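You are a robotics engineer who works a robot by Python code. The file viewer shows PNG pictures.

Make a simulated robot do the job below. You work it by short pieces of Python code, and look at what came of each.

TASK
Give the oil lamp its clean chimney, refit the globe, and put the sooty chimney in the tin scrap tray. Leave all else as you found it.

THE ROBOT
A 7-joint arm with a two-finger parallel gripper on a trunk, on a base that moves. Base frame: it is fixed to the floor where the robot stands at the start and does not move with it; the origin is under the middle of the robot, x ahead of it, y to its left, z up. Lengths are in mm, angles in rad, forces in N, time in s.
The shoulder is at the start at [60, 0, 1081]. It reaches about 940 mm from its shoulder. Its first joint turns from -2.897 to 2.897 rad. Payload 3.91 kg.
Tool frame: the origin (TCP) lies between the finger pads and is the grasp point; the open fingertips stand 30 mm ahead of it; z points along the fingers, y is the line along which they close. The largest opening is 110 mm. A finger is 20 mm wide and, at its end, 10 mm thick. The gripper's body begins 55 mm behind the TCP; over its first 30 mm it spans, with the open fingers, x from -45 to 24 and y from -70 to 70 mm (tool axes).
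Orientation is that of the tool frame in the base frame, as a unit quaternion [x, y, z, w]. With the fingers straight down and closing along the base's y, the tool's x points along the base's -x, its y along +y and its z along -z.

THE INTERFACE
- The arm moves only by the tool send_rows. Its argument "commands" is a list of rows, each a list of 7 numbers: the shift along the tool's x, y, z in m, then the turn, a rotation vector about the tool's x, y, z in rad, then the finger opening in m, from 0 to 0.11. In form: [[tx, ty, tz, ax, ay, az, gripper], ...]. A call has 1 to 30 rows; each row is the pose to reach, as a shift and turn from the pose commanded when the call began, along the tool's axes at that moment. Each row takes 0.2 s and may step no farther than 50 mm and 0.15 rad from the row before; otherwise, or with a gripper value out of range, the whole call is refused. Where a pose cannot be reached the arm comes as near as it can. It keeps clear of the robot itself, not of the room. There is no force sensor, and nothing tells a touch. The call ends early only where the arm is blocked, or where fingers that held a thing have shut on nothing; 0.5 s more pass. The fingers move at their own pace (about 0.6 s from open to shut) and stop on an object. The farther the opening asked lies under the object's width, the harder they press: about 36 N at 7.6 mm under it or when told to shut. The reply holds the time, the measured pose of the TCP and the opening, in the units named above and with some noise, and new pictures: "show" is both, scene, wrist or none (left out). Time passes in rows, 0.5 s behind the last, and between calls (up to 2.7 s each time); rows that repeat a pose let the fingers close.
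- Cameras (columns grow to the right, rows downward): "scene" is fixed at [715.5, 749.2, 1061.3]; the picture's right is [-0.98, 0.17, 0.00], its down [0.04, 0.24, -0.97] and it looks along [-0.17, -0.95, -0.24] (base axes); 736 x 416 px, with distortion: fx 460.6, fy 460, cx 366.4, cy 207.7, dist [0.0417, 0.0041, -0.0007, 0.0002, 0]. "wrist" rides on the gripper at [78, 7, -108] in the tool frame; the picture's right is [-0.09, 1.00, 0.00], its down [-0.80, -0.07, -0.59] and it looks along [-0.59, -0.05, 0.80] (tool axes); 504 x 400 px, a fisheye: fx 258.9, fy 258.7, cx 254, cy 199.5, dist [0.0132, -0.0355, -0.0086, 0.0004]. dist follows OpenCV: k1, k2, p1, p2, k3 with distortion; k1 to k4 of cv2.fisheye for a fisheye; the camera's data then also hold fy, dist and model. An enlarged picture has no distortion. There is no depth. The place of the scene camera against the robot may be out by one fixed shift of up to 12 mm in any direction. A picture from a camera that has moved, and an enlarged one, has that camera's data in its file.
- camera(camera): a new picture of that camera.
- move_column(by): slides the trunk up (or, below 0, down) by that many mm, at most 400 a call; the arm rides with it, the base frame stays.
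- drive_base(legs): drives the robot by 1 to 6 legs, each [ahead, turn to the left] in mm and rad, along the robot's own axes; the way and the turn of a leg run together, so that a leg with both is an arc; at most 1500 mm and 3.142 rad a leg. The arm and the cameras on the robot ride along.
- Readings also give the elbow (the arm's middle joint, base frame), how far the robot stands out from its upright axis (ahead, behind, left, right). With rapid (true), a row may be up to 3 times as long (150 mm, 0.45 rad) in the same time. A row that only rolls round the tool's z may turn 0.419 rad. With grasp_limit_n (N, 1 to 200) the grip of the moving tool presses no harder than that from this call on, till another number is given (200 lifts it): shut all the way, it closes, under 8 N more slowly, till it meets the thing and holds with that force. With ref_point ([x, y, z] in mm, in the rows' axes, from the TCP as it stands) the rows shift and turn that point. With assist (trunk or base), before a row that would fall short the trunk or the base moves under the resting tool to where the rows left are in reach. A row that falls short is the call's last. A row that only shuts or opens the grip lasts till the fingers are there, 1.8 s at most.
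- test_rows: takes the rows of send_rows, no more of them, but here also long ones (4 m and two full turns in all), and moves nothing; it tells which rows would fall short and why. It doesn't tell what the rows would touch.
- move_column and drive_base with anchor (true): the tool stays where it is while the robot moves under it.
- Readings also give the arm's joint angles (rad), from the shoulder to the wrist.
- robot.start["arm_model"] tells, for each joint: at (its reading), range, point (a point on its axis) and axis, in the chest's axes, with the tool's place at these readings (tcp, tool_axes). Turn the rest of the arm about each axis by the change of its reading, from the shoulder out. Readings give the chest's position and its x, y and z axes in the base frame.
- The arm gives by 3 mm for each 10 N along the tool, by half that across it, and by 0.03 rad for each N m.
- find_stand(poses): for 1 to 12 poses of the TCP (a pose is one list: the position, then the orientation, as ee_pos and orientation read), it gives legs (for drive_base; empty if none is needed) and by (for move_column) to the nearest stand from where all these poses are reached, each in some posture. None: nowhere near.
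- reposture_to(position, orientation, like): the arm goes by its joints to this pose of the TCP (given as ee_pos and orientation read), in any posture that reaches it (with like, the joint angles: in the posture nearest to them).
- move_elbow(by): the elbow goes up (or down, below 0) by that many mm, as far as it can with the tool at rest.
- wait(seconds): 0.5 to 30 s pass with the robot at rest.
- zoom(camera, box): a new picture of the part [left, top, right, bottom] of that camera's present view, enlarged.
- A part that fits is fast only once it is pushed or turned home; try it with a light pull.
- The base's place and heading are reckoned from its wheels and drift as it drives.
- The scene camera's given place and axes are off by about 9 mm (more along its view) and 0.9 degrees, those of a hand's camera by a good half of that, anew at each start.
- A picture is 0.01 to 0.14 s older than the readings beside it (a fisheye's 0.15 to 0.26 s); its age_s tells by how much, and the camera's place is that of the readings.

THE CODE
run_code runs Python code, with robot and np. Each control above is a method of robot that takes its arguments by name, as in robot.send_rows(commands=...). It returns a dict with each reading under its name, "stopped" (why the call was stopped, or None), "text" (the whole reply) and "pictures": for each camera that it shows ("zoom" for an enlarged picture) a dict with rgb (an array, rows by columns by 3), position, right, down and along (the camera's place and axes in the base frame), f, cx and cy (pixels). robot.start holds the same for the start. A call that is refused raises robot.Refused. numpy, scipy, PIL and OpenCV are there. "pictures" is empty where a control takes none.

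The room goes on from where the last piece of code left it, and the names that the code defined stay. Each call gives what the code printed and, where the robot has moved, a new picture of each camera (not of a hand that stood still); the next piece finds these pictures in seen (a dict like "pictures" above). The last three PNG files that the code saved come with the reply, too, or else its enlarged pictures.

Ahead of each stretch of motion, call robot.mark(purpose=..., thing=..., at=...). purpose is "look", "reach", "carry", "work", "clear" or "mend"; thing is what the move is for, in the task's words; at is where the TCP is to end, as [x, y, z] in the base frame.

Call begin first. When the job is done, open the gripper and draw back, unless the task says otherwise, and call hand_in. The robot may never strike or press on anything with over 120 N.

Request:
begin()

```text
The code runs in /workdir/runs/start0.
t: 0.0
ee_pos: [310.5, -337.7, 1051.3]
orientation: [0.0, 1.0, 0.001, 0.001]
finger_gap: 109.8
joint angles: [0.871, 0.225, -0.07, 2.007, 0.019, 0.909, -0.951]
elbow: [137.6, -96.5, 1441.7]
trunk travel left (down, up): [-526.0, 84.0]
robot x, y, heading: [-2.4, -3.9, -0.007]
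stands out: [368.0, 250.0, 258.0, 408.0]
chest position: [-0.8, -0.2, 1081.3]
chest axes: [[1.0, 0.0, 0.0], [0.0, 1.0, 0.0], [0.0, 0.0, 1.0]]
at 0 s; pictures: scene, wrist
```

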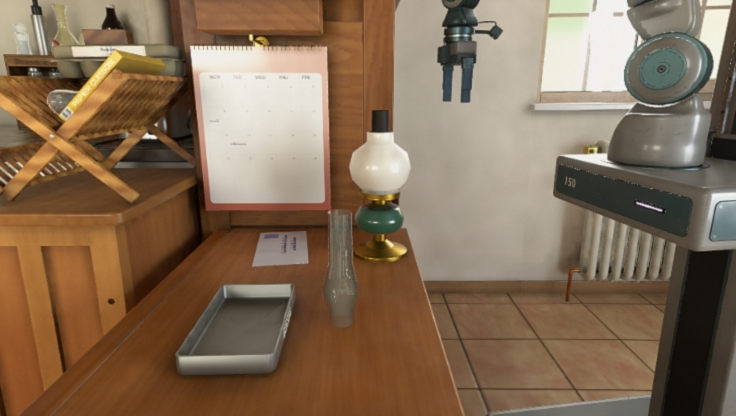

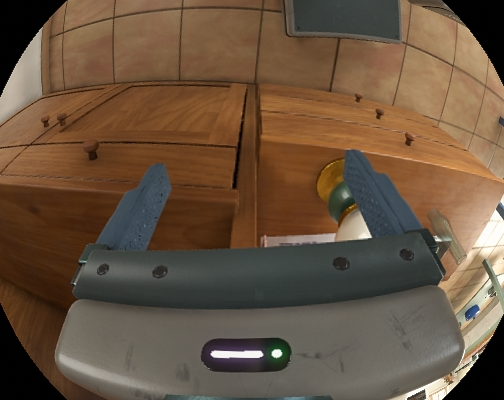

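```python
import numpy as np, cv2
from PIL import Image
print(robot.start.keys())
print(robot.start['text'])
print(robot.start['arm_model'])
for k,v in robot.start['pictures'].items():
    print(k,{a:b for a,b in v.items() if a!='rgb'})
z1=robot.zoom(camera='scene',box=[310,95,450,275])
z2=robot.zoom(camera='scene',box=[280,195,420,340])
z3=robot.zoom(camera='scene',box=[160,260,320,390])
for z in (z1,z2,z3):
    p=z['pictures']['zoom']; print(p['rgb'].shape,{a:b for a,b in p.items() if a!='rgb'})
```

```text
dict_keys(['stopped', 'text', 't', 'ee_pos', 'orientation', 'finger_gap', 'joint angles', 'elbow', 'trunk travel left (down, up)', 'robot x, y, heading', 'stands out', 'chest position', 'chest axes', 'pictures', 'arm_model'])
t: 0.0
ee_pos: [310.5, -337.7, 1051.3]
orientation: [0.0, 1.0, 0.001, 0.001]
finger_gap: 109.8
joint angles: [0.871, 0.225, -0.07, 2.007, 0.019, 0.909, -0.951]
elbow: [137.6, -96.5, 1441.7]
trunk travel left (down, up): [-526.0, 84.0]
robot x, y, heading: [-2.4, -3.9, -0.007]
stands out: [368.0, 250.0, 258.0, 408.0]
chest position: [-0.8, -0.2, 1081.3]
chest axes: [[1.0, 0.0, 0.0], [0.0, 1.0, 0.0], [0.0, 0.0, 1.0]]
{'at': [0.87162, 0.22567, -0.06946, 2.00661, 0.01972, 0.91001, -0.95155], 'range': [[-2.86234, 2.86234], [-1.46608, 2.05949], [-2.56563, 2.56563], [0.03491, 2.56563], [-2.86234, 2.86234], [-2.00713, 2.00713], [-3.00197, 3.00197]], 'point': [[60.0, 0.0, -159.9], [60.0, 0.0, 0.1], [76.4, -19.5, 111.2], [136.3, -94.8, 362.0], [201.7, -185.3, 323.1], [310.8, -338.3, 177.1], [310.8, -338.3, 107.1]], 'axis': [[0.0, 0.0, -1.0], [0.7654, 0.6436, 0.0], [0.144, -0.1712, 0.9747], [0.8071, 0.5902, -0.0155], [0.4583, -0.6429, -0.6137], [0.8143, 0.5805, 0.0], [0.0001, -0.0001, -1.0]], 'slides': [False, False, False, False, False, False, False], 'tcp':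 [310.8, -338.3, -27.9], 'tool_axes': [[-1.0, -0.0001, -0.0001], [-0.0001, 1.0, -0.0001], [0.0001, -0.0001, -1.0]]}
scene {'position': array([ 715.5,  749.2, 1061.3]), 'right': array([-0.9846,  0.1749,  0.    ]), 'down': array([ 0.0426,  0.24  , -0.9698]), 'along': array([-0.1696, -0.9549, -0.2437]), 'f': 460.6, 'cx': 366.4, 'cy': 207.7, 'fy': 460.0, 'dist': array([ 0.0417,  0.0041, -0.0007,  0.0002,  0.    ]), 'model': 'radial', 'age_s': 0.061}
wrist {'position': array([ 233.8, -331.4, 1160.8]), 'right': array([8.960e-02, 9.959e-01, 9.000e-04]), 'down': array([ 0.801 , -0.0727,  0.5943]), 'along': array([ 0.592 , -0.0526, -0.8042]), 'f': 258.9, 'cx': 254.0, 'cy': 199.5, 'fy': 258.7, 'dist': array([ 0.0132, -0.0355, -0.0086,  0.0004]), 'model': 'fisheye', 'age_s': 0.231}
(416, 736, 3) {'position': array([ 715.5,  749.2, 1061.3]), 'right': array([-0.9846,  0.1749,  0.    ]), 'down': array([ 0.0426,  0.24  , -0.9698]), 'along': array([-0.1696, -0.9549, -0.2437]), 'f': 1065.3, 'cx': 336.5, 'cy': 260.1, 'age_s': 0.061}
(416, 736, 3) {'position': array([ 715.5,  749.2, 1061.3]), 'right': array([-0.9846,  0.1749,  0.    ]), 'down': array([ 0.0426,  0.24  , -0.9698]), 'along': array([-0.1696, -0.9549, -0.2437]), 'f': 1322.8, 'cx': 414.9, 'cy': 36.5, 'age_s': 0.061}
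(416, 736, 3) {'position': array([ 715.5,  749.2, 1061.3]), 'right': array([-0.9846,  0.1749,  0.    ]), 'down': array([ 0.0426,  0.24  , -0.9698]), 'along': array([-0.1696, -0.9549, -0.2437]), 'f': 1479.9, 'cx': 770.8, 'cy': -167.1, 'age_s': 0.061}
at 0 s; pictures: 002_zoom.png, 003_zoom.png, 004_zoom.png
```

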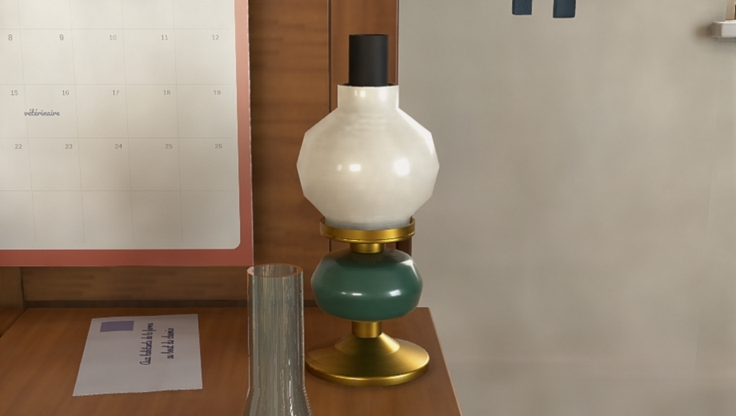

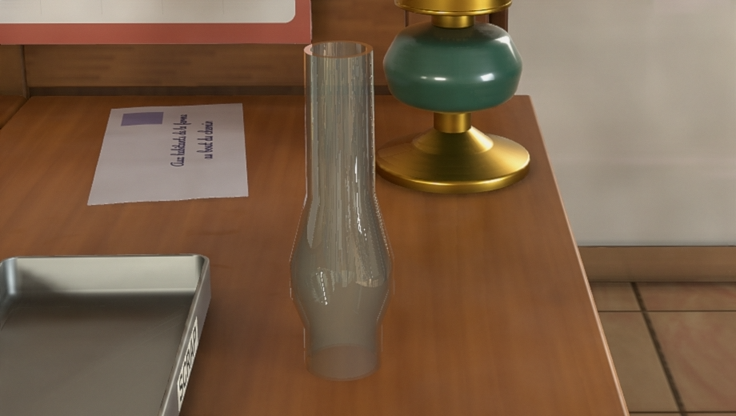

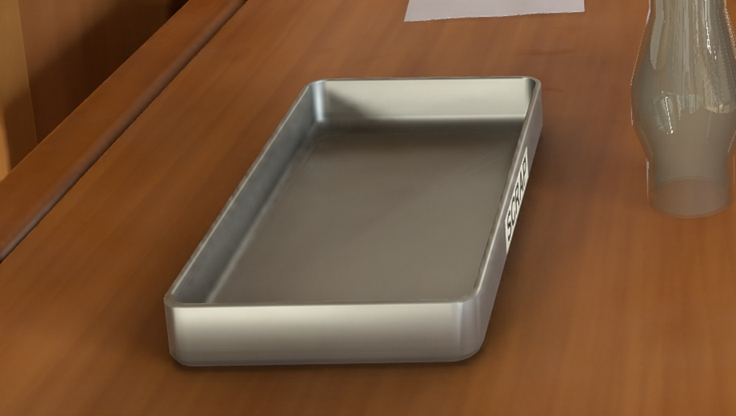

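```python
Z={}
def zoom(name,cam,box):
    p=robot.zoom(camera=cam,box=box)['pictures']['zoom']; Z[name]=p
    Image.fromarray(p['rgb']).save(name+'.png')
    print(name,p['rgb'].shape,{a:b for a,b in p.items() if a!='rgb'})
    return p
Z['z1']=z1['pictures']['zoom'];Z['z2']=z2['pictures']['zoom'];Z['z3']=z3['pictures']['zoom']
zoom('w1','wrist',[290,130,390,250])
zoom('w2','wrist',[400,170,504,300])
zoom('s1','scene',[330,100,430,170])
```

```text
w1 (504, 504, 3) {'position': array([ 233.8, -331.4, 1160.8]), 'right': array([8.960e-02, 9.959e-01, 9.000e-04]), 'down': array([ 0.801 , -0.0727,  0.5943]), 'along': array([ 0.592 , -0.0526, -0.8042]), 'f': 962.5, 'cx': -102.4, 'cy': 293.4, 'age_s': 0.231}
w2 (504, 504, 3) {'position': array([ 233.8, -331.4, 1160.8]), 'right': array([8.960e-02, 9.959e-01, 9.000e-04]), 'down': array([ 0.801 , -0.0727,  0.5943]), 'along': array([ 0.592 , -0.0526, -0.8042]), 'f': 433.4, 'cx': -275.7, 'cy': 134.9, 'age_s': 0.231}
s1 (416, 736, 3) {'position': array([ 715.5,  749.2, 1061.3]), 'right': array([-0.9846,  0.1749,  0.    ]), 'down': array([ 0.0426,  0.24  , -0.9698]), 'along': array([-0.1696, -0.9549, -0.2437]), 'f': 2742.6, 'cx': 287.0, 'cy': 640.1, 'age_s': 0.061}
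at 0 s; pictures: w1.png, w2.png, s1.png
```

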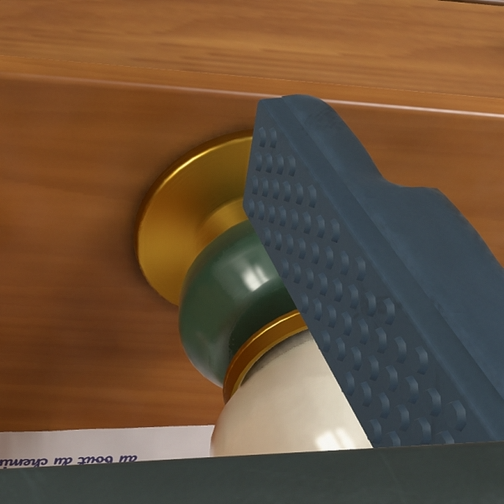

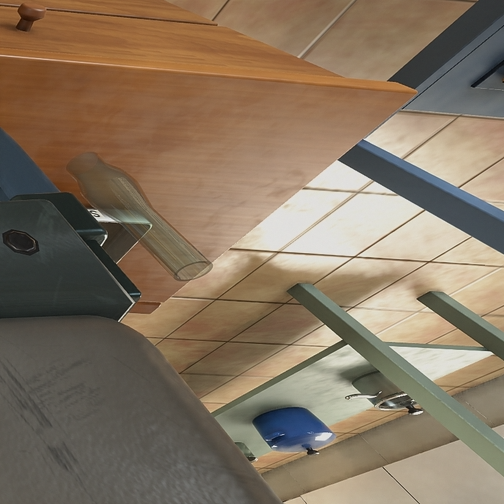

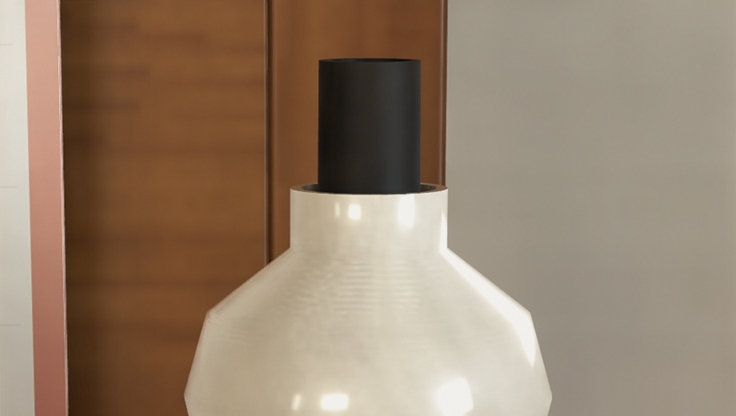

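```python
def ray(p,u,v):
    if 'dist' in p:
        K=np.array([[p['f'],0,p['cx']],[0,p['fy'],p['cy']],[0,0,1]])
        pt=np.array([[[u,v]]],float)
        if p['model']=='fisheye': x,y=cv2.fisheye.undistortPoints(pt,K,np.array(p['dist']))[0,0]
        else: x,y=cv2.undistortPoints(pt,K,np.array(p['dist']))[0,0]
    else:
        x=(u-p['cx'])/p['f'];y=(v-p['cy'])/p['f']
    d=p['along']+x*p['right']+y*p['down']
    return np.array(p['position'],float),d/np.linalg.norm(d)
def tri(*rs):
    A=np.zeros((3,3));b=np.zeros(3)
    for o,d in rs:
        M=np.eye(3)-np.outer(d,d);A+=M;b+=M@o
    X=np.linalg.solve(A,b)
    return X,[np.linalg.norm(np.cross(X-o,d)) for o,d in rs]
def onz(p,u,v,z):
    o,d=ray(p,u,v);return o+d*(z-o[2])/d[2]
def ony(p,u,v,y):
    o,d=ray(p,u,v);return o+d*(y-o[1])/d[1]
def proj(p,X):
    X=np.atleast_2d(X)-p['position']
    c=np.stack([X@p['right'],X@p['down'],X@p['along']],1)
    if 'dist' in p:
        K=np.array([[p['f'],0,p['cx']],[0,p['fy'],p['cy']],[0,0,1]])
        if p['model']=='fisheye':
            r=np.hypot(c[:,0],c[:,1]);th=np.arctan2(r,c[:,2]);k=p['dist']
            td=th*(1+k[0]*th**2+k[1]*th**4+k[2]*th**6+k[3]*th**8)
            return np.stack([p['cx']+p['f']*td*c[:,0]/r,p['cy']+p['fy']*td*c[:,1]/r],1)
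        return cv2.projectPoints(c,np.zeros(3),np.zeros(3),K,np.array(p['dist']))[0][:,0]
    return np.stack([p['cx']+p['f']*c[:,0]/c[:,2],p['cy']+p['f']*c[:,1]/c[:,2]],1)
np.set_printoptions(precision=3,suppress=True)
print('chim top',tri(ray(Z['z2'],338.5,49),ray(Z['w2'],194,270)))
print('chim bot',tri(ray(Z['z2'],342,362),ray(Z['w2'],84,163)))
print('tcp in scene',proj(robot.start['pictures']['scene'],[[310.5,-337.7-60,1021.3],[310.5,-337.7+60,1021.3]]))
zoom('w3','wrist',[420,200,475,270])
zoom('s2','scene',[410,0,520,110])
zoom('s3','scene',[330,175,430,235])
```

```text
chim top (array([640.675, 104.33 , 892.335]), [np.float64(0.5661211470383775), np.float64(0.5661211470383926)])
chim bot (array([643.273, 109.684, 721.949]), [np.float64(2.1042165620631788), np.float64(2.10421656206311)])
tcp in scene [[444.456 107.88 ]
 [462.115 109.578]]
w3 (504, 504, 3) {'position': array([ 233.8, -331.4, 1160.8]), 'right': array([0.09 , 0.996, 0.001]), 'down': array([ 0.801, -0.073,  0.594]), 'along': array([ 0.592, -0.053, -0.804]), 'f': 1038.9, 'cx': -776.7, 'cy': 46.3, 'age_s': 0.231}
s2 (416, 736, 3) {'position': array([ 715.5,  749.2, 1061.3]), 'right': array([-0.985,  0.175,  0.   ]), 'down': array([ 0.043,  0.24 , -0.97 ]), 'along': array([-0.17 , -0.955, -0.244]), 'f': 1761.1, 'cx': -6.3, 'cy': 787.2, 'age_s': 0.061}
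s3 (416, 736, 3) {'position': array([ 715.5,  749.2, 1061.3]), 'right': array([-0.985,  0.175,  0.   ]), 'down': array([ 0.043,  0.24 , -0.97 ]), 'along': array([-0.17 , -0.955, -0.244]), 'f': 3188.8, 'cx': 273.9, 'cy': 226.8, 'age_s': 0.061}
at 0 s; pictures: w3.png, s2.png, s3.png
```

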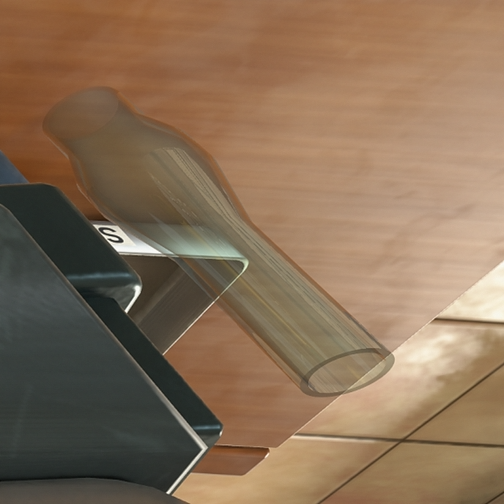

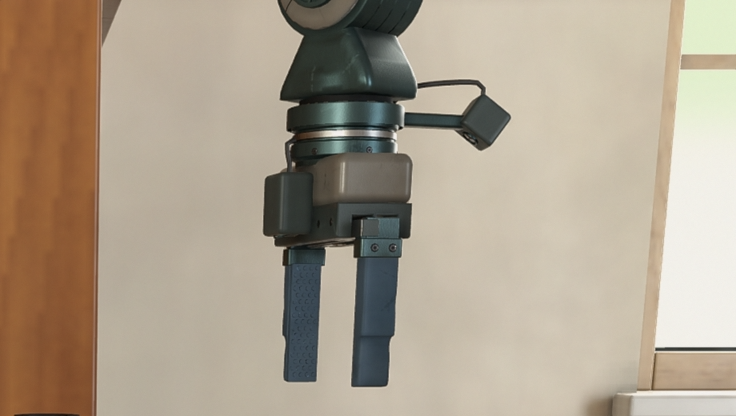

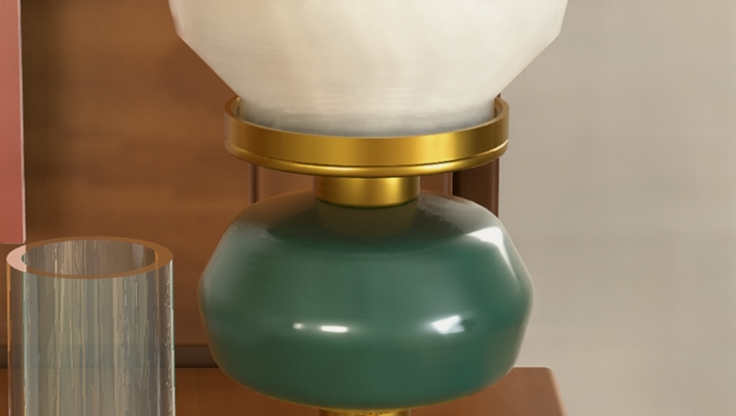

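```python
zoom('s4','scene',[330,215,430,275])
zoom('s5','scene',[330,130,430,210])
zoom('s6','scene',[180,0,440,147])
for z in (705,715,722):
    print(z,'foot L,R',onz(Z['z2'],375,160,z+5),onz(Z['z2'],530,158,z+5),'corner',onz(Z['z2'],529,95,z), 'edge',onz(Z['z2'],628,410,z))
    print('  tray',[onz(Z['z3'],u,v,z+25) for u,v in [(312,80),(540,78),(477,302),(162,305)]])
    print('  env',[onz(Z['z2'],u,v,z) for u,v in [(112,109),(242,103),(248,196),(88,205)]])
    print('  wrist edge',onz(Z['w1'],0,76,z),onz(Z['w1'],500,118,z),onz(Z['w2'],413,92,z))
```

```text
s4 (416, 736, 3) {'position': array([ 715.5,  749.2, 1061.3]), 'right': array([-0.985,  0.175,  0.   ]), 'down': array([ 0.043,  0.24 , -0.97 ]), 'along': array([-0.17 , -0.955, -0.244]), 'f': 3188.8, 'cx': 273.9, 'cy': -50.6, 'age_s': 0.061}
s5 (416, 736, 3) {'position': array([ 715.5,  749.2, 1061.3]), 'right': array([-0.985,  0.175,  0.   ]), 'down': array([ 0.043,  0.24 , -0.97 ]), 'along': array([-0.17 , -0.955, -0.244]), 'f': 2394.0, 'cx': 297.3, 'cy': 403.8, 'age_s': 0.061}
s6 (416, 736, 3) {'position': array([ 715.5,  749.2, 1061.3]), 'right': array([-0.985,  0.175,  0.   ]), 'down': array([ 0.043,  0.24 , -0.97 ]), 'along': array([-0.17 , -0.955, -0.244]), 'f': 1311.6, 'cx': 526.7, 'cy': 586.9, 'age_s': 0.061}
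705 foot L,R [ 572.64  -236.424  710.   ] [ 450.149 -219.516  710.   ] corner [ 401.402 -406.023  705.   ] edge [497.815 157.837 705.   ]
  tray [array([832.1  , -42.279, 730.   ]), array([708.134, -23.031, 730.   ]), array([739.169, 200.019, 730.   ]), array([864.675, 179.962, 730.   ])]
  env [array([ 785.346, -429.208,  705.   ]), array([ 668.274, -427.318,  705.   ]), array([ 675.749, -187.43 ,  705.   ]), array([ 792.291, -189.542,  705.   ])]
  wrist edge [ 438.112 -297.507  705.   ] [484.761 -39.532 705.   ] [580.356 481.777 705.   ]
715 foot L,R [ 576.706 -208.368  720.   ] [ 457.702 -191.94   720.   ] corner [ 410.217 -373.6    715.   ] edge [503.925 174.435 715.   ]
  tray [array([828.581, -18.389, 740.   ]), array([708.356,   0.278, 740.   ]), array([738.455, 216.595, 740.   ]), array([860.172, 197.144, 740.   ])]
  env [array([ 783.386, -396.135,  715.   ]), array([ 669.599, -394.297,  715.   ]), array([ 676.865, -161.142,  715.   ]), array([ 790.136, -163.195,  715.   ])]
  wrist edge [ 433.63  -298.251  715.   ] [479.255 -45.935 715.   ] [572.753 463.936 715.   ]
722 foot L,R [ 579.553 -188.728  727.   ] [ 462.99  -172.638  727.   ] corner [ 416.388 -350.904  722.   ] edge [508.202 186.053 722.   ]
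  tray [array([826.117,  -1.666, 747.   ]), array([708.512,  16.595, 747.   ]), array([737.955, 228.199, 747.   ]), array([857.02 , 209.172, 747.   ])]
  env [array([ 782.013, -372.983,  722.   ]), array([ 670.527, -371.183,  722.   ]), array([ 677.646, -142.741,  722.   ]), array([ 788.627, -144.752,  722.   ])]
  wrist edge [ 430.492 -298.771  722.   ] [475.401 -50.418 722.   ] [567.431 451.448 722.   ]
at 0 s; pictures: s4.png, s5.png, s6.png
```

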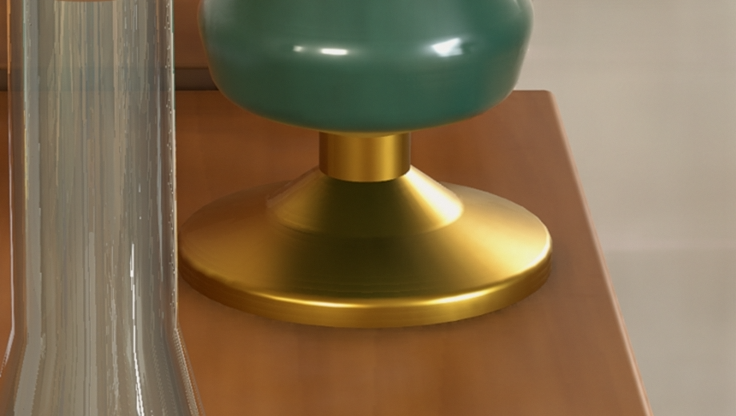

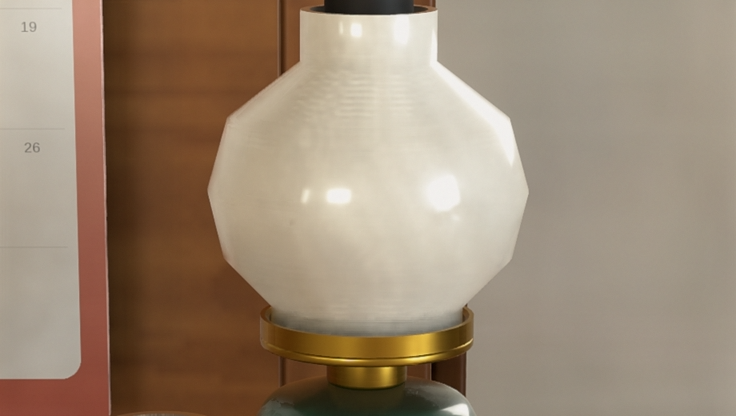

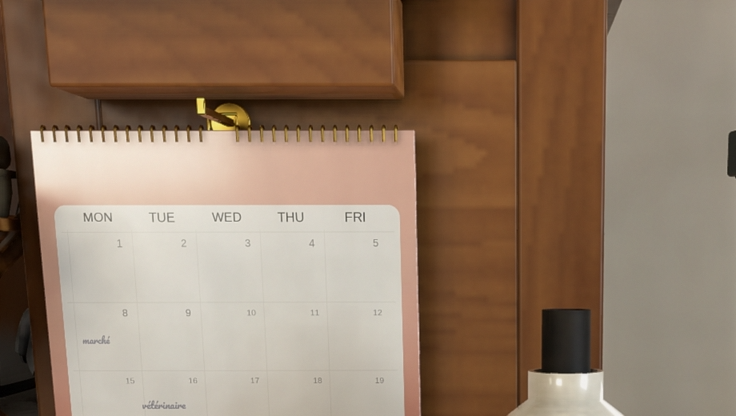

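```python
from scipy.spatial.transform import Rotation as Rot
from scipy.optimize import least_squares
def corr(p,P):
    k='s' if abs(p['position'][1]-749.2)<0.5 else 'w'
    R=np.stack([p['right'],p['down'],p['along']],1)
    U,_,Vt=np.linalg.svd(R);R=U@Vt
    R2=R@Rot.from_rotvec([P[k+'rx'],P[k+'ry'],P[k+'rz']]).as_matrix()
    q=dict(p);q['position']=p['position']+R@np.array([P[k+'tx'],P[k+'ty'],P[k+'tz']])
    q['right'],q['down'],q['along']=R2.T
    return q
TH=np.linspace(0,2*np.pi,181)
def circ(c,r): return np.stack([c[0]+r*np.cos(TH),c[1]+r*np.sin(TH),c[2]+0*TH],1)
def cres(q,c,r,pts):
    uv=proj(q,circ(c,r));out=[]
    a=uv[:-1];e=uv[1:]-uv[:-1]
    for pt in pts:
        w=np.array(pt)-a;t=np.clip((w*e).sum(1)/(e*e).sum(1),0,1)
        d=np.linalg.norm(w-t[:,None]*e,axis=1);i=d.argmin()
        out.append(d[i]*np.sign(e[i,0]*w[i,1]-e[i,1]*w[i,0]))
    return np.array(out)
def sres(q,c,r,pts):
    out=[]
    for pt in pts:
        o,d=ray(q,*pt);n=np.array([-d[1],d[0]]);n/=np.linalg.norm(n)
        L=np.linalg.norm(np.array(c[:2])-o[:2])/np.linalg.norm(d[:2])
        out.append((abs((np.array(c[:2])-o[:2])@n)-r)*q['f']/L)
    return np.array(out)
P0=dict(srx=0,sry=0,srz=0,stx=0,sty=0,stz=0,wrx=0,wry=0,wrz=0,wtx=0,wty=0,wtz=0,tz=715,lx=520,ly=-180,cx=640,cy=107,ch=172,cr=17,cbr=19,fr=60,fh=6,rr=44,rh=135,gt=265,gr=27,gnb=245,st=310,gR=62,gRh=195,ex=490,ea=0.18)
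PRI=dict(srx=.011,sry=.011,srz=.011,stx=7,sty=7,stz=11,wrx=.006,wry=.006,wrz=.006,wtx=3,wty=3,wtz=4)
OBS=[]
def add(name,fn,sig=1.5): OBS.append((name,fn,sig))
L=lambda P,h:(P['lx'],P['ly'],P['tz']+h)
C=lambda P,h:(P['cx'],P['cy'],P['tz']+h)
add('z2',lambda q,P:cres(q,C(P,P['ch']),P['cr'],[(304,49),(373,49),(338,41),(338,57.5)]))
add('s3',lambda q,P:cres(q,C(P,P['ch']),P['cr'],[(7,258),(172,258),(90,236),(90,279)]),2)
add('w3',lambda q,P:cres(q,C(P,P['ch']),P['cr'],[(301,385),(395,360),(368,347),(325,397),(335,355),(365,387)]))
add('z2',lambda q,P:cres(q,C(P,0),P['cbr'],[(305,361),(379,361),(342,381)]))
add('w3',lambda q,P:cres(q,C(P,0),P['cbr'],[(42,126),(100,86),(65,97),(119,95)]),2)
add('s4',lambda q,P:cres(q,L(P,0),P['fr'],[(368,327),(551,264),(250,310),(490,311)]),3)
add('s4',lambda q,P:cres(q,L(P,P['fh']),P['fr'],[(368,309),(551,246),(180,246),(307,304),(451,302)]),3)
add('w1',lambda q,P:cres(q,L(P,P['fh']*0.5),P['fr'],[(137,245),(150,196),(190,153),(245,131),(152,285),(176,306)]),3)
add('s3',lambda q,P:cres(q,L(P,P['rh']),P['rr'],[(224,109),(509,109),(367,138)]),2)
add('w1',lambda q,P:cres(q,L(P,P['rh']-8),P['rr'],[(223,390),(245,345),(295,311)]),3)
add('s1',lambda q,P:cres(q,L(P,P['gt']),P['gr'],[(290,188),(448,188),(369,195)]),2)
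add('s1',lambda q,P:cres(q,L(P,P['gnb']),P['gr'],[(290,248),(447,248)]),2)
add('s1',lambda q,P:cres(q,L(P,P['st']),P['cr'],[(319,61),(420.5,61),(369,58)]),2)
add('s5',lambda q,P:cres(q,L(P,P['gRh']),P['gR'],[(207,192),(529,192)]),2)
add('s2',lambda q,P:(proj(q,[[310.5,-337.7-60,1021.3],[310.5,-337.7+60,1021.3]])-np.array([[300,381.5],[369.5,386.5]])).ravel(),2)
def edge(q,P,pts):
    out=[]
    for pt in pts:
        X=onz(q,*pt,P['tz']);out.append(X[0]-P['ex']-P['ea']*X[1])
    return np.array(out)
add('z2',lambda q,P:edge(q,P,[(529,97),(627,410)]),2)
add('w1',lambda q,P:edge(q,P,[(0,76),(500,118)]),2)
add('w2',lambda q,P:edge(q,P,[(413,92)]),4)
def fit(P0,verbose=True):
    ks=list(P0)
    def f(x):
        P=dict(zip(ks,x))
        return np.concatenate([np.array([P[k]/s for k,s in PRI.items()]),[(P[k]-P0[k])/300 for k in ks]]+[fn(corr(Z[n],P),P)/s for n,fn,s in OBS])
    r=least_squares(f,[P0[k] for k in ks],x_scale=[0.002 if k[1:] in('rx','ry','rz') or k=='ea' else 1 for k in ks],loss='soft_l1',max_nfev=80)
    P=dict(zip(ks,r.x));sd=np.sqrt(np.diag(np.linalg.inv(r.jac.T@r.jac)))
    if verbose:
        print(', '.join(f'{k}={P[k]:.3f}±{s:.3f}' if abs(P[k])<0.3 and s<0.1 else f'{k}={P[k]:.1f}±{s:.1f}' for k,s in zip(ks,sd)))
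        for n,fn,s in OBS: print(n,np.round(fn(corr(Z[n],P),P),1))
    return P
P=fit(P0)
```

```text
srx=-0.010±0.003, sry=0.001±0.005, srz=0.001±0.003, stx=-6.3±6.9, sty=3.7±4.5, stz=5.9±11.2, wrx=0.004±0.004, wry=0.000±0.004, wrz=-0.007±0.005, wtx=-0.0±2.9, wty=0.3±2.2, wtz=-0.1±3.0, tz=713.5±3.5, lx=529.4±2.8, ly=-169.7±3.6, cx=647.0±4.6, cy=114.3±5.6, ch=171.1±1.9, cr=17.0±0.3, cbr=19.7±0.6, fr=57.6±0.8, fh=5.7±0.8, rr=42.7±0.7, rh=136.3±1.6, gt=256.6±2.8, gr=26.6±0.6, gnb=236.1±2.8, st=298.4±3.2, gR=68.0±272.0, gRh=190.1±126.5, ex=483.9±3.0, ea=0.172±0.007
z2 [-0.   0.5 -0.7 -0.7]
s3 [-0.7  0.5 -0.1 -0.2]
w3 [-0.4 -0.2  0.3  0.5  0.4  0.4]
z2 [ 1.  -1.6  0.3]
w3 [ 0.5  0.4 -0.4 -0.3]
s4 [ 0.6  0.9 -1.7  0.6]
s4 [ 0.8  0.6 -1.9 -0.6  0.4]
w1 [-2.4 -2.5  0.1  1.6  0.3  3.9]
s3 [ 0.2 -0.7 -0.5]
w1 [0.5 0.5 1.4]
s1 [ 0.2 -0.2 -0. ]
s1 [ 0.1 -0.1]
s1 [ 0.2 -0.   0.2]
s5 [ 0.6 -0.6]
s2 [ 0.2 -0.4 -0.5  0.5]
z2 [ 0.7 -0.6]
w1 [-0.4 -0.1]
w2 [1.8]
at 0 s; pictures: none, as the robot has not moved
```

```python
S=lambda n:corr(Z[n],P)
Z['w0']=robot.start['pictures']['wrist'];Z['s0']=robot.start['pictures']['scene']
tz=P['tz']
print('table corner',onz(S('z2'),529,95,tz))
print('tray rim',[onz(S('z3'),u,v,tz+26) for u,v in [(312,80),(540,78),(477,302),(162,305)]])
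print('tray foot',[onz(S('z3'),u,v,tz) for u,v in [(478,361),(168,366)]])
print('env',[onz(S('z2'),u,v,tz) for u,v in [(112,109),(242,103),(248,196),(88,205)]])
for y in (-320,-340,-360): print('hutch edge',ony(S('s6'),606,100,y),ony(S('s6'),603,350,y))
print('box',ony(S('s6'),392,80,-250),ony(S('s6'),404,97,-360))
q=[0,1,0,0]
for pos in ([529,-170,985],[529,-170,1180],[560,-10,855],[647,114,875],[647,114,1060],[765,70,875],[775,110,875],[775,110,930]):
    r=robot.find_stand(poses=[pos+q]);print(pos,r['text'])
```

```text
table corner [ 427.444 -329.887  713.482]
tray rim [array([829.803,   4.96 , 739.482]), array([713.756,  23.428, 739.482]), array([743.244, 228.886, 739.482]), array([861.492, 209.623, 739.482])]
tray foot [array([744.175, 228.325, 713.482]), array([861.728, 210.394, 713.482])]
env [array([ 785.402, -354.232,  713.482]), array([ 676.098, -351.49 ,  713.482]), array([ 683.164, -132.986,  713.482]), array([ 792.646, -135.78 ,  713.482])]
hutch edge [ 467.212 -320.    1165.416] [ 466.871 -320.     971.962]
hutch edge [ 462.44  -340.    1167.468] [ 462.093 -340.     970.376]
hutch edge [ 457.668 -360.    1169.52 ] [ 457.315 -360.     968.79 ]
box [ 640.064 -250.    1168.987] [ 621.957 -360.    1168.999]
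[529, -170, 985] legs: []
by: 0.0
[529, -170, 1180] legs: []
by: 0.0
[560, -10, 855] legs: []
by: 0.0
[647, 114, 875] legs: [[75.0, 0.0]]
by: 0.0
[647, 114, 1060] legs: [[75.0, 0.0]]
by: 0.0
[765, 70, 875] legs: [[150.0, 0.0]]
by: 0.0
[775, 110, 875] legs: [[150.0, 0.0]]
by: 0.0
[775, 110, 930] legs: [[150.0, 0.0]]
by: 0.0
at 0 s; pictures: scene, wrist
```

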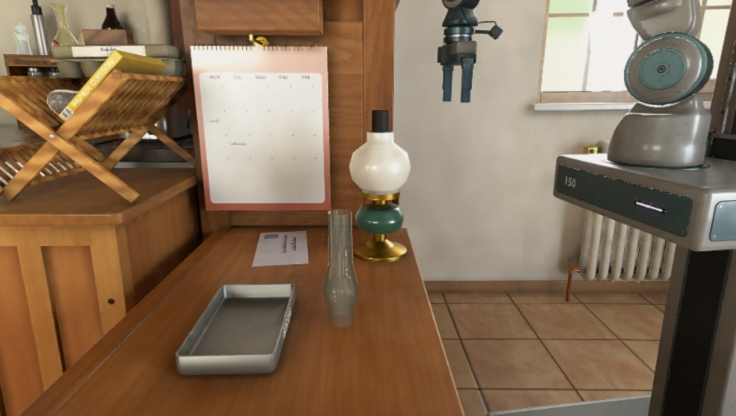

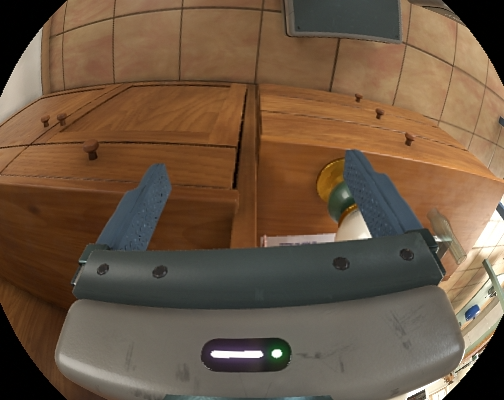

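```python
RD=Rot.from_quat([0,1,0,0])
cmd=dict(p=np.array([310.3,-338.0,1052.0]),R=RD,g=110.)
def row(p,R=None,g=None):
    R=cmd['R'] if R is None else R; g=cmd['g'] if g is None else g
    return [*map(float,cmd['R'].inv().apply(np.array(p,float)-cmd['p'])/1000),*map(float,(cmd['R'].inv()*R).as_rotvec()),float(g)/1000]
for pos in ([647,114,875],[647,114,1060],[750,65,875],[765,70,875],[775,110,875],[775,110,930]):
    r=robot.test_rows(commands=[row([529,-170,1060]),row(pos)]);print(pos,r['text'],'\n')
for z in (0,100,150,200,250):
    print(z,onz(S('w0'),287,36,z),onz(S('w0'),402,42,z))
print([onz(S('s0'),490,413,z) for z in (50,100,150,200,250)])
print([ony(S('s0'),555,195,y) for y in (-250,-200,-150)],[ony(S('s0'),690,250,y) for y in (250,200,150)])
```

```text
[647, 114, 875] every row is in reach 

[647, 114, 1060] every row is in reach 

[750, 65, 875] every row is in reach 

[765, 70, 875] every row is in reach 

[775, 110, 875] every row is in reach 

[775, 110, 930] every row is in reach 

0 [ 241.644 -195.96     0.   ] [228.083 359.974   0.   ]
100 [ 240.979 -207.627  100.   ] [228.586 300.426 100.   ]
150 [ 240.646 -213.46   150.   ] [228.837 270.652 150.   ]
200 [ 240.314 -219.293  200.   ] [229.089 240.878 200.   ]
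250 [ 239.981 -225.127  250.   ] [229.34  211.104 250.   ]
[array([ 112.35 , -433.184,   50.   ]), array([ 142.587, -374.728,  100.   ]), array([ 172.823, -316.271,  150.   ]), array([ 203.06 , -257.814,  200.   ]), array([ 233.297, -199.357,  250.   ])]
[array([  81.016, -250.   ,  802.322]), array([ 113.225, -200.   ,  815.106]), array([ 145.435, -150.   ,  827.891])] [array([206.364, 250.   , 848.255]), array([154.214, 200.   , 827.169]), array([102.064, 150.   , 806.083])]
at 0 s; pictures: scene, wrist
```

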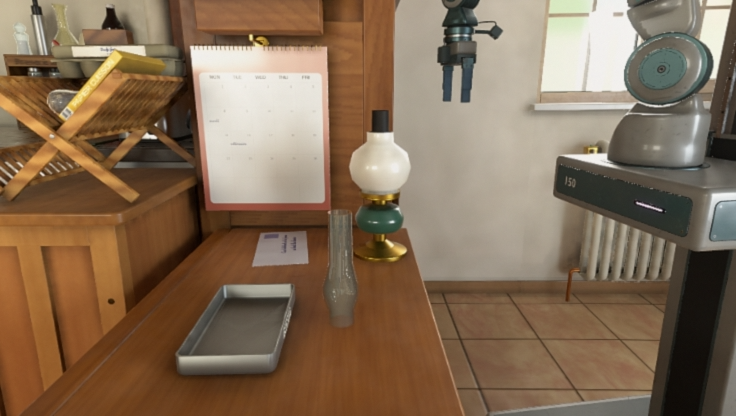

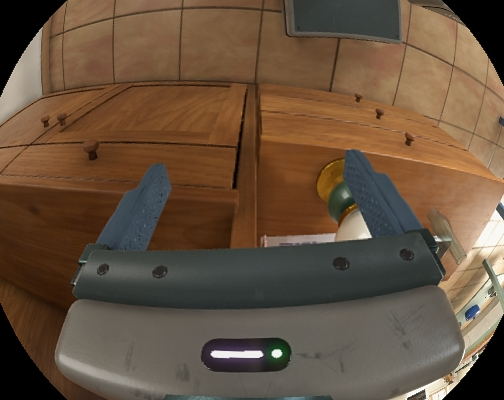

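```python
from math import comb
def bez(pts,n=100):
    pts=np.array(pts,float);k=len(pts)-1;t=np.linspace(0,1,n)[:,None]
    return sum(comb(k,i)*t**i*(1-t)**(k-i)*pts[i] for i in range(k+1))
def timed(path,vmax=200,acc=350,vfun=None):
    path=np.array(path,float);ds=np.linalg.norm(np.diff(path,axis=0),axis=1)
    keep=np.r_[True,ds>1e-6];path=path[keep];ds=np.linalg.norm(np.diff(path,axis=0),axis=1)
    v=np.array([min(vmax,vfun(p)) if vfun else vmax for p in path],float);v[0]=v[-1]=0
    for i in range(1,len(v)): v[i]=min(v[i],np.sqrt(v[i-1]**2+2*acc*ds[i-1]))
    for i in range(len(v)-2,-1,-1): v[i]=min(v[i],np.sqrt(v[i+1]**2+2*acc*ds[i]))
    t=np.r_[0,np.cumsum(ds/((v[1:]+v[:-1])/2))]
    n=max(1,int(np.ceil(t[-1]/0.2)));tt=np.linspace(0,t[-1],n+1)[1:]
    return np.stack([np.interp(tt,t,path[:,i]) for i in range(3)],1)
LOG=[]
def go(pts,g=None,gs=None,R=None,**kw):
    pts=np.array(pts,float);n=len(pts);assert n<=30,n
    if gs is None: gs=[cmd['g']]*n if g is None else [g]*n
    if R is None: Rs=[cmd['R']]*n
    else:
        rv=(cmd['R'].inv()*R).as_rotvec();Rs=[cmd['R']*Rot.from_rotvec(rv*(i+1)/n) for i in range(n)]
    r=robot.send_rows(commands=[row(p,Rr,gg) for p,Rr,gg in zip(pts,Rs,gs)],**kw)
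    cmd.update(p=pts[-1].copy(),R=Rs[-1],g=float(gs[-1]));LOG.append(r)
    print('cmd',cmd['p'],'meas',r['ee_pos'],'rot',(Rot.from_quat(r['orientation'])*RD.inv()).as_rotvec(),'gap',r['finger_gap'],'stopped',r['stopped'],'t',r['t'],'chest',r['chest position'],'q',r['joint angles'])
    if r['stopped']: print(r['text'])
    return r
def line(p,**k): return timed(bez([cmd['p'],p]),**k)
tgt=[528,-170,1052]
robot.mark(purpose='reach',thing='globe',at=[529,-170,983])
r=go(timed(bez([cmd['p'],[350,-215,1065],[450,-172,1080],tgt])),g=80)
zoom('a1','scene',[330,70,430,170])
zoom('a2','wrist',[194,130,314,250])
Z['a0']=robot.camera(camera='wrist')['pictures']['wrist']
```

```text
cmd [ 528. -170. 1052.] meas [527.8, -170.2, 1053.0] rot [0.002 0.    0.   ] gap 79.9 stopped None t 2.6 chest [-0.7, -0.2, 1081.3] q [0.435, 0.405, 0.112, 1.74, -0.052, 1.0, -0.304]
a1 (416, 736, 3) {'position': array([ 715.5,  749.2, 1061.3]), 'right': array([-0.985,  0.175,  0.   ]), 'down': array([ 0.043,  0.24 , -0.97 ]), 'along': array([-0.17 , -0.955, -0.244]), 'f': 1924.0, 'cx': 311.2, 'cy': 573.2, 'age_s': 0.051}
a2 (504, 504, 3) {'position': array([ 452.7, -163. , 1159.7]), 'right': array([ 0.088,  0.996, -0.   ]), 'down': array([ 0.802, -0.071,  0.593]), 'along': array([ 0.591, -0.052, -0.805]), 'f': 1043.4, 'cx': 251.8, 'cy': 292.8, 'age_s': 0.22}
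at 3 s; pictures: scene, wrist, a1.png, a2.png
```

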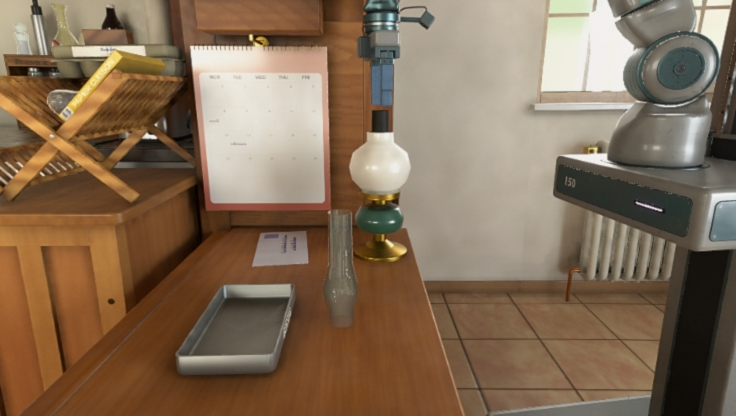

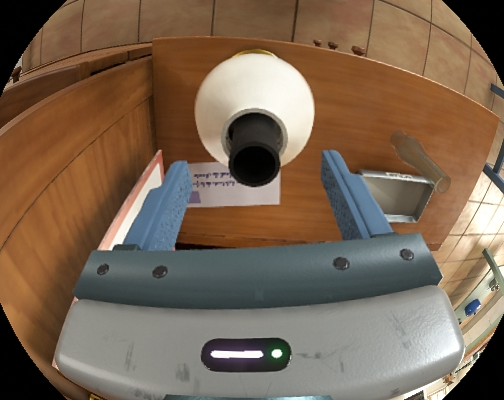

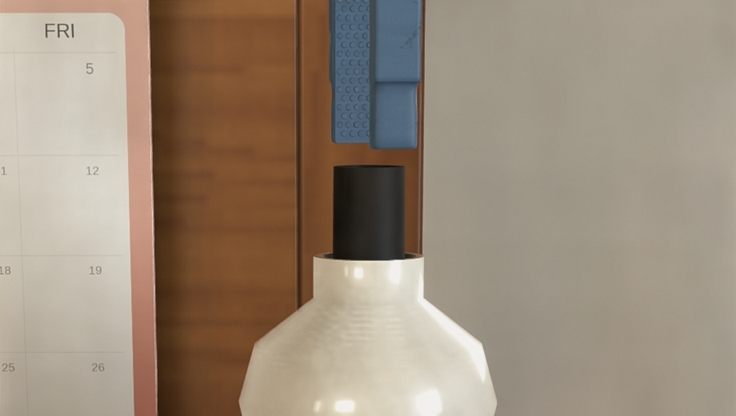

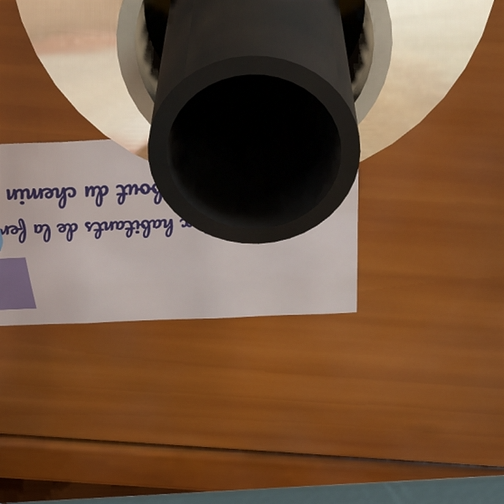

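```python
for i in range(3):
    r=robot.camera(camera='wrist');print(r['text'][:80].replace('\n',' '),r['pictures']['wrist']['position'],r['pictures']['wrist']['along'])
zoom('a3','wrist',[185,50,325,190])
zoom('a4','wrist',[350,120,460,230])
zoom('a5','wrist',[150,100,360,310])
```

```text
taken [ 452.7 -163.  1159.7] [ 0.591 -0.052 -0.805]
taken [ 452.7 -163.  1159.7] [ 0.591 -0.052 -0.805]
taken [ 452.7 -163.  1159.7] [ 0.591 -0.052 -0.805]
a3 (504, 504, 3) {'position': array([ 452.7, -163. , 1159.7]), 'right': array([ 0.088,  0.996, -0.   ]), 'down': array([ 0.802, -0.071,  0.593]), 'along': array([ 0.591, -0.052, -0.805]), 'f': 792.4, 'cx': 247.9, 'cy': 533.1, 'age_s': 0.22}
a4 (504, 504, 3) {'position': array([ 452.7, -163. , 1159.7]), 'right': array([ 0.088,  0.996, -0.   ]), 'down': array([ 0.802, -0.071,  0.593]), 'along': array([ 0.591, -0.052, -0.805]), 'f': 715.6, 'cx': -278.8, 'cy': 347.5, 'age_s': 0.22}
a5 (504, 504, 3) {'position': array([ 452.7, -163. , 1159.7]), 'right': array([ 0.088,  0.996, -0.   ]), 'down': array([ 0.802, -0.071,  0.593]), 'along': array([ 0.591, -0.052, -0.805]), 'f': 548.0, 'cx': 249.1, 'cy': 236.8, 'age_s': 0.22}
at 3 s; pictures: a3.png, a4.png, a5.png
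```

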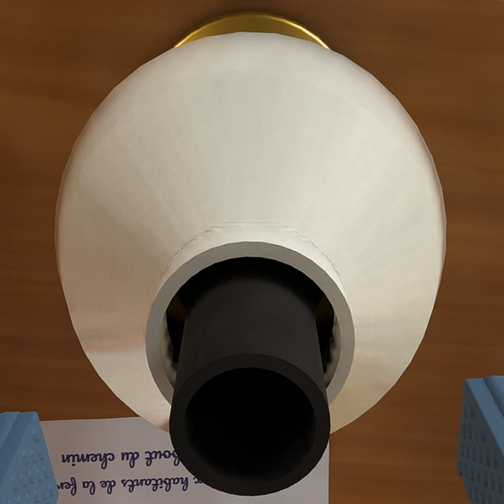

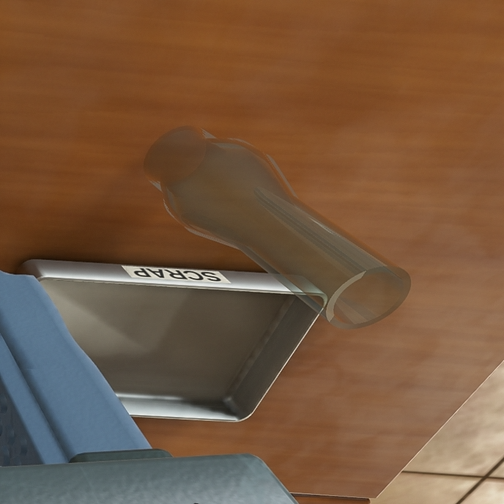

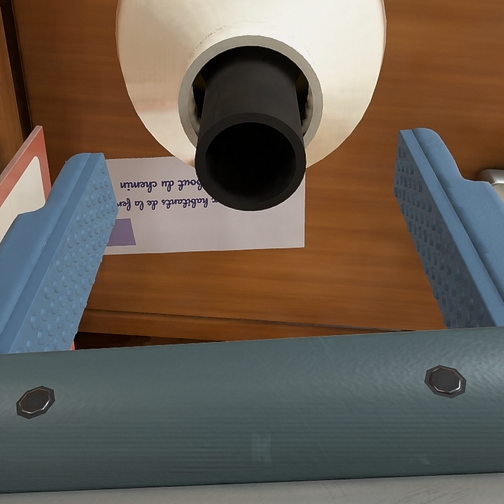

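```python
RM=np.array([[-0.089,0.996,0.0],[-0.8015,-0.0718,-0.5935],[-0.5912,-0.0526,0.8047]]).T
U,_,Vt=np.linalg.svd(RM);RM=U@Vt;TM=np.array([77.5,7,-108.])
HP={}
def sethand(h,p,names,R=RD):
    HP[h]=(np.array(p,float),R)
    for a in 'xyz':
        P0[h+'_'+a]=0;PRI[h+'_'+a]=0.6;P0[h+'_r'+a]=0;PRI[h+'_r'+a]=0.002
    for n in names: Z[n]['hand']=h
def hand(h,P):
    p,R=HP[h]
    return p+np.array([P.get(h+'_'+a,0) for a in 'xyz']),Rot.from_rotvec([P.get(h+'_r'+a,0) for a in 'xyz'])*R
def tool(h,P,pts):
    p,R=hand(h,P);return p+R.apply(np.array(pts,float))
def corr(p,P):
    q=dict(p)
    if 'hand' in p:
        k='w';hp,hR=hand(p['hand'],P);R=hR.as_matrix()@RM;pos=hp+hR.apply(TM)
    else:
        k='s';assert abs(p['position'][1]-749.2)<0.5
        R=np.stack([p['right'],p['down'],p['along']],1);U,_,Vt=np.linalg.svd(R);R=U@Vt;pos=p['position']
    R2=R@Rot.from_rotvec([P[k+'rx'],P[k+'ry'],P[k+'rz']]).as_matrix()
    q['position']=pos+R@np.array([P[k+'tx'],P[k+'ty'],P[k+'tz']])
    q['right'],q['down'],q['along']=R2.T
    return q
P0=dict(P);P0['gR']=62;P0['gRh']=186;P0['gR']=62
OBS=[o for o in OBS if o[0] not in('s5','s2')]
sethand('h0',[310.4,-337.9,1052],['w0','w1','w2','w3'])
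sethand('h1',[528,-170.1,1052.3],['a0','a2','a3','a4','a5'])
P0.update(gx=529,gy=-170,sx=529,sy=-170)
# replace the globe and sooty chimney observations by ones with their own centres
OBS=[o for o in OBS if o[0]!='s1']
G=lambda P,h:(P['gx'],P['gy'],P['tz']+h)
SC=lambda P,h:(P['sx'],P['sy'],P['tz']+h)
add('s1',lambda q,P:cres(q,G(P,P['gt']),P['gr'],[(290,188),(448,188),(369,195)]),1.5)
add('s1',lambda q,P:(proj(q,[G(P,P['gnb'])])-np.array([368.5,248])).ravel(),2)
add('s1',lambda q,P:cres(q,SC(P,P['st']),P['cr'],[(319,61),(420.5,61),(369,58)]),1.5)
add('s5',lambda q,P:np.r_[sres(q,G(P,0),P['gR'],[(207,192),(529,192)]),proj(q,[G(P,P['gRh'])])[0,1]-192],1.5)
add('s1',lambda q,P:np.array([P['gx']-P['lx'],P['gy']-P['ly'],P['sx']-P['lx'],P['sy']-P['ly']]),0.5)
add('s2',lambda q,P:(proj(q,tool('h0',P,[[0,-60,30],[0,60,30]]))-np.array([[300,381.5],[369.5,386.5]])).ravel(),1.5)
add('a1',lambda q,P:(proj(q,tool('h1',P,[[-10,-50,30],[0,45,30]]))-np.array([[332,143],[393.7,149]])).ravel(),1.5)
add('a2',lambda q,P:cres(q,SC(P,P['st']),P['cr'],[(148,150),(360,150),(254,56),(256,244)]),1.5)
add('a3',lambda q,P:cres(q,G(P,P['gt']),P['gr'],[(145,340),(355,340),(250,241.5),(160,392),(340,392)]),1.5)
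add('a3',lambda q,P:cres(q,G(P,P['gRh']),P['gR'],[(55,228),(447,225),(250,32)]),1.5)
add('a3',lambda q,P:cres(q,L(P,1),P['fr'],[(250,12),(175,47),(329,49)]),1.5)
add('a4',lambda q,P:cres(q,C(P,P['ch']),P['cr'],[(326,313),(411,283),(385,265),(346,330)]),1.5)
add('a4',lambda q,P:cres(q,C(P,0),P['cbr'],[(144,165),(190,126),(160,138)]),2)
add('a5',lambda q,P:(proj(q,tool('h1',P,[[10,-40,30],[10,40,30],[-10,-40,30],[-10,40,30]]))-np.array([[104,153],[400,130],[119,207],[394,187]])).ravel(),4)
def fit(P0,verbose=True,show=None):
    ks=list(P0)
    def f(x):
        P=dict(zip(ks,x));cs={n:corr(Z[n],P) for n in {o[0] for o in OBS}}
        return np.concatenate([np.array([P[k]/s for k,s in PRI.items()]),[(P[k]-P0[k])/300 for k in ks]]+[fn(cs[n],P)/s for n,fn,s in OBS])
    r=least_squares(f,[P0[k] for k in ks],x_scale=[0.002 if k[-2:] in('rx','ry','rz') or k=='ea' else 1 for k in ks],loss='soft_l1',f_scale=2,max_nfev=25)
    P=dict(zip(ks,r.x));sd=np.sqrt(np.diag(np.linalg.inv(r.jac.T@r.jac)))
    if verbose:
        print(', '.join(f'{k}={P[k]:.3f}±{s:.3f}' if abs(P[k])<0.3 and s<0.1 else f'{k}={P[k]:.1f}±{s:.1f}' for k,s in zip(ks,sd)))
        for n,fn,s in OBS:
            if show is None or n[0] in show: print(n,np.round(fn(corr(Z[n],P),P),1))
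    return P
P=fit(P0)
```

```text
srx=-0.009±0.002, sry=0.003±0.003, srz=0.002±0.002, stx=-8.5±3.3, sty=4.2±2.6, stz=4.3±4.5, wrx=0.001±0.002, wry=-0.002±0.003, wrz=-0.003±0.003, wtx=-0.6±0.8, wty=-0.7±0.6, wtz=-1.3±1.1, tz=713.1±1.7, lx=529.9±0.8, ly=-170.9±1.0, cx=648.3±1.5, cy=113.2±1.9, ch=171.4±0.9, cr=17.0±0.1, cbr=19.7±0.4, fr=57.6±0.5, fh=5.8±0.7, rr=42.9±0.5, rh=136.7±1.0, gt=257.5±1.3, gr=26.6±0.2, gnb=237.1±1.4, st=299.5±1.5, gR=63.3±0.4, gRh=186.0±1.2, ex=484.6±1.5, ea=0.175±0.005, h0_x=0.2±0.6, h0_rx=0.000±0.002, h0_y=0.0±0.6, h0_ry=-0.001±0.002, h0_z=0.2±0.5, h0_rz=-0.001±0.002, h1_x=-0.3±0.6, h1_rx=-0.000±0.002, h1_y=-0.0±0.6, h1_ry=0.001±0.002, h1_z=-0.1±0.5, h1_rz=0.001±0.002, gx=530.0±0.8, gy=-170.8±0.9, sx=530.1±0.8, sy=-170.9±0.9
z2 [-0.1  0.6 -0.6 -0.7]
s3 [-0.9  0.7  0.1 -0.2]
w3 [-0.8 -0.1  0.5  0.4  0.4  0.4]
z2 [ 1.1 -1.5  0.9]
w3 [ 0.8  0.3 -0.4 -0.6]
s4 [ 0.1  1.  -2.2  0. ]
s4 [ 0.7  0.6 -1.2 -0.7  0.2]
w1 [-2.4 -1.9  1.1  2.9 -0.2  3.2]
s3 [ 0.1 -1.  -0.9]
w1 [0.2 1.5 3.2]
z2 [ 1.3 -0.7]
w1 [-0.9 -0.2]
w2 [2.3]
s1 [-0.   0.5  0.1]
s1 [-0.2 -0. ]
s1 [0.1 0.5 0.1]
s5 [-0.2  0.3 -0.3]
s1 [ 0.2  0.1  0.2 -0. ]
s2 [ 0.  -0.4 -0.7  0.3]
a1 [ 1.6 -0.4  1.5  0.7]
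a2 [-0.2 -0.2 -0.2  0.2]
a3 [ 0.2 -0.2 -0.4  0.2 -0.1]
a3 [-0.1  0.9 -0.7]
a3 [ 1.3 -1.  -0.5]
a4 [ 0.2 -0.4  0.7  1. ]
a4 [-0.1  0.3 -0.7]
a5 [ 4.  -0.1 -5.8  0.5  4.8  4.7 -4.5  5.4]
at 3 s; pictures: none, as the robot has not moved
```

```python
LX,LY=530.2,-170.9
robot.mark(purpose='reach',thing='globe',at=[LX,LY,982])
pts=line([LX,LY,982],vmax=110,acc=250)
r=go(np.vstack([pts,pts[-1]]),gs=list(np.linspace(77,68,len(pts)))+[0],grasp_limit_n=15)
zoom('b1','scene',[330,100,430,215])
zoom('b2','wrist',[150,60,360,270])
```

```text
cmd [ 530.2 -170.9  982. ] meas [531.7, -171.7, 982.0] rot [0.002 0.    0.002] gap 51.6 stopped None t 5.6 chest [-0.7, -0.1, 1081.3] q [0.428, 0.508, 0.099, 1.801, -0.065, 0.838, -0.297]
b1 (416, 736, 3) {'position': array([ 715.5,  749.2, 1061.3]), 'right': array([-0.985,  0.175,  0.   ]), 'down': array([ 0.043,  0.24 , -0.97 ]), 'along': array([-0.17 , -0.955, -0.244]), 'f': 1669.0, 'cx': 318.7, 'cy': 389.5, 'age_s': 0.084}
b2 (504, 504, 3) {'position': array([ 454. , -165.4, 1091.8]), 'right': array([0.087, 0.996, 0.001]), 'down': array([ 0.802, -0.071,  0.594]), 'along': array([ 0.591, -0.052, -0.805]), 'f': 522.5, 'cx': 248.9, 'cy': 342.1, 'age_s': 0.221}
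at 6 s; pictures: scene, wrist, b1.png, b2.png
```

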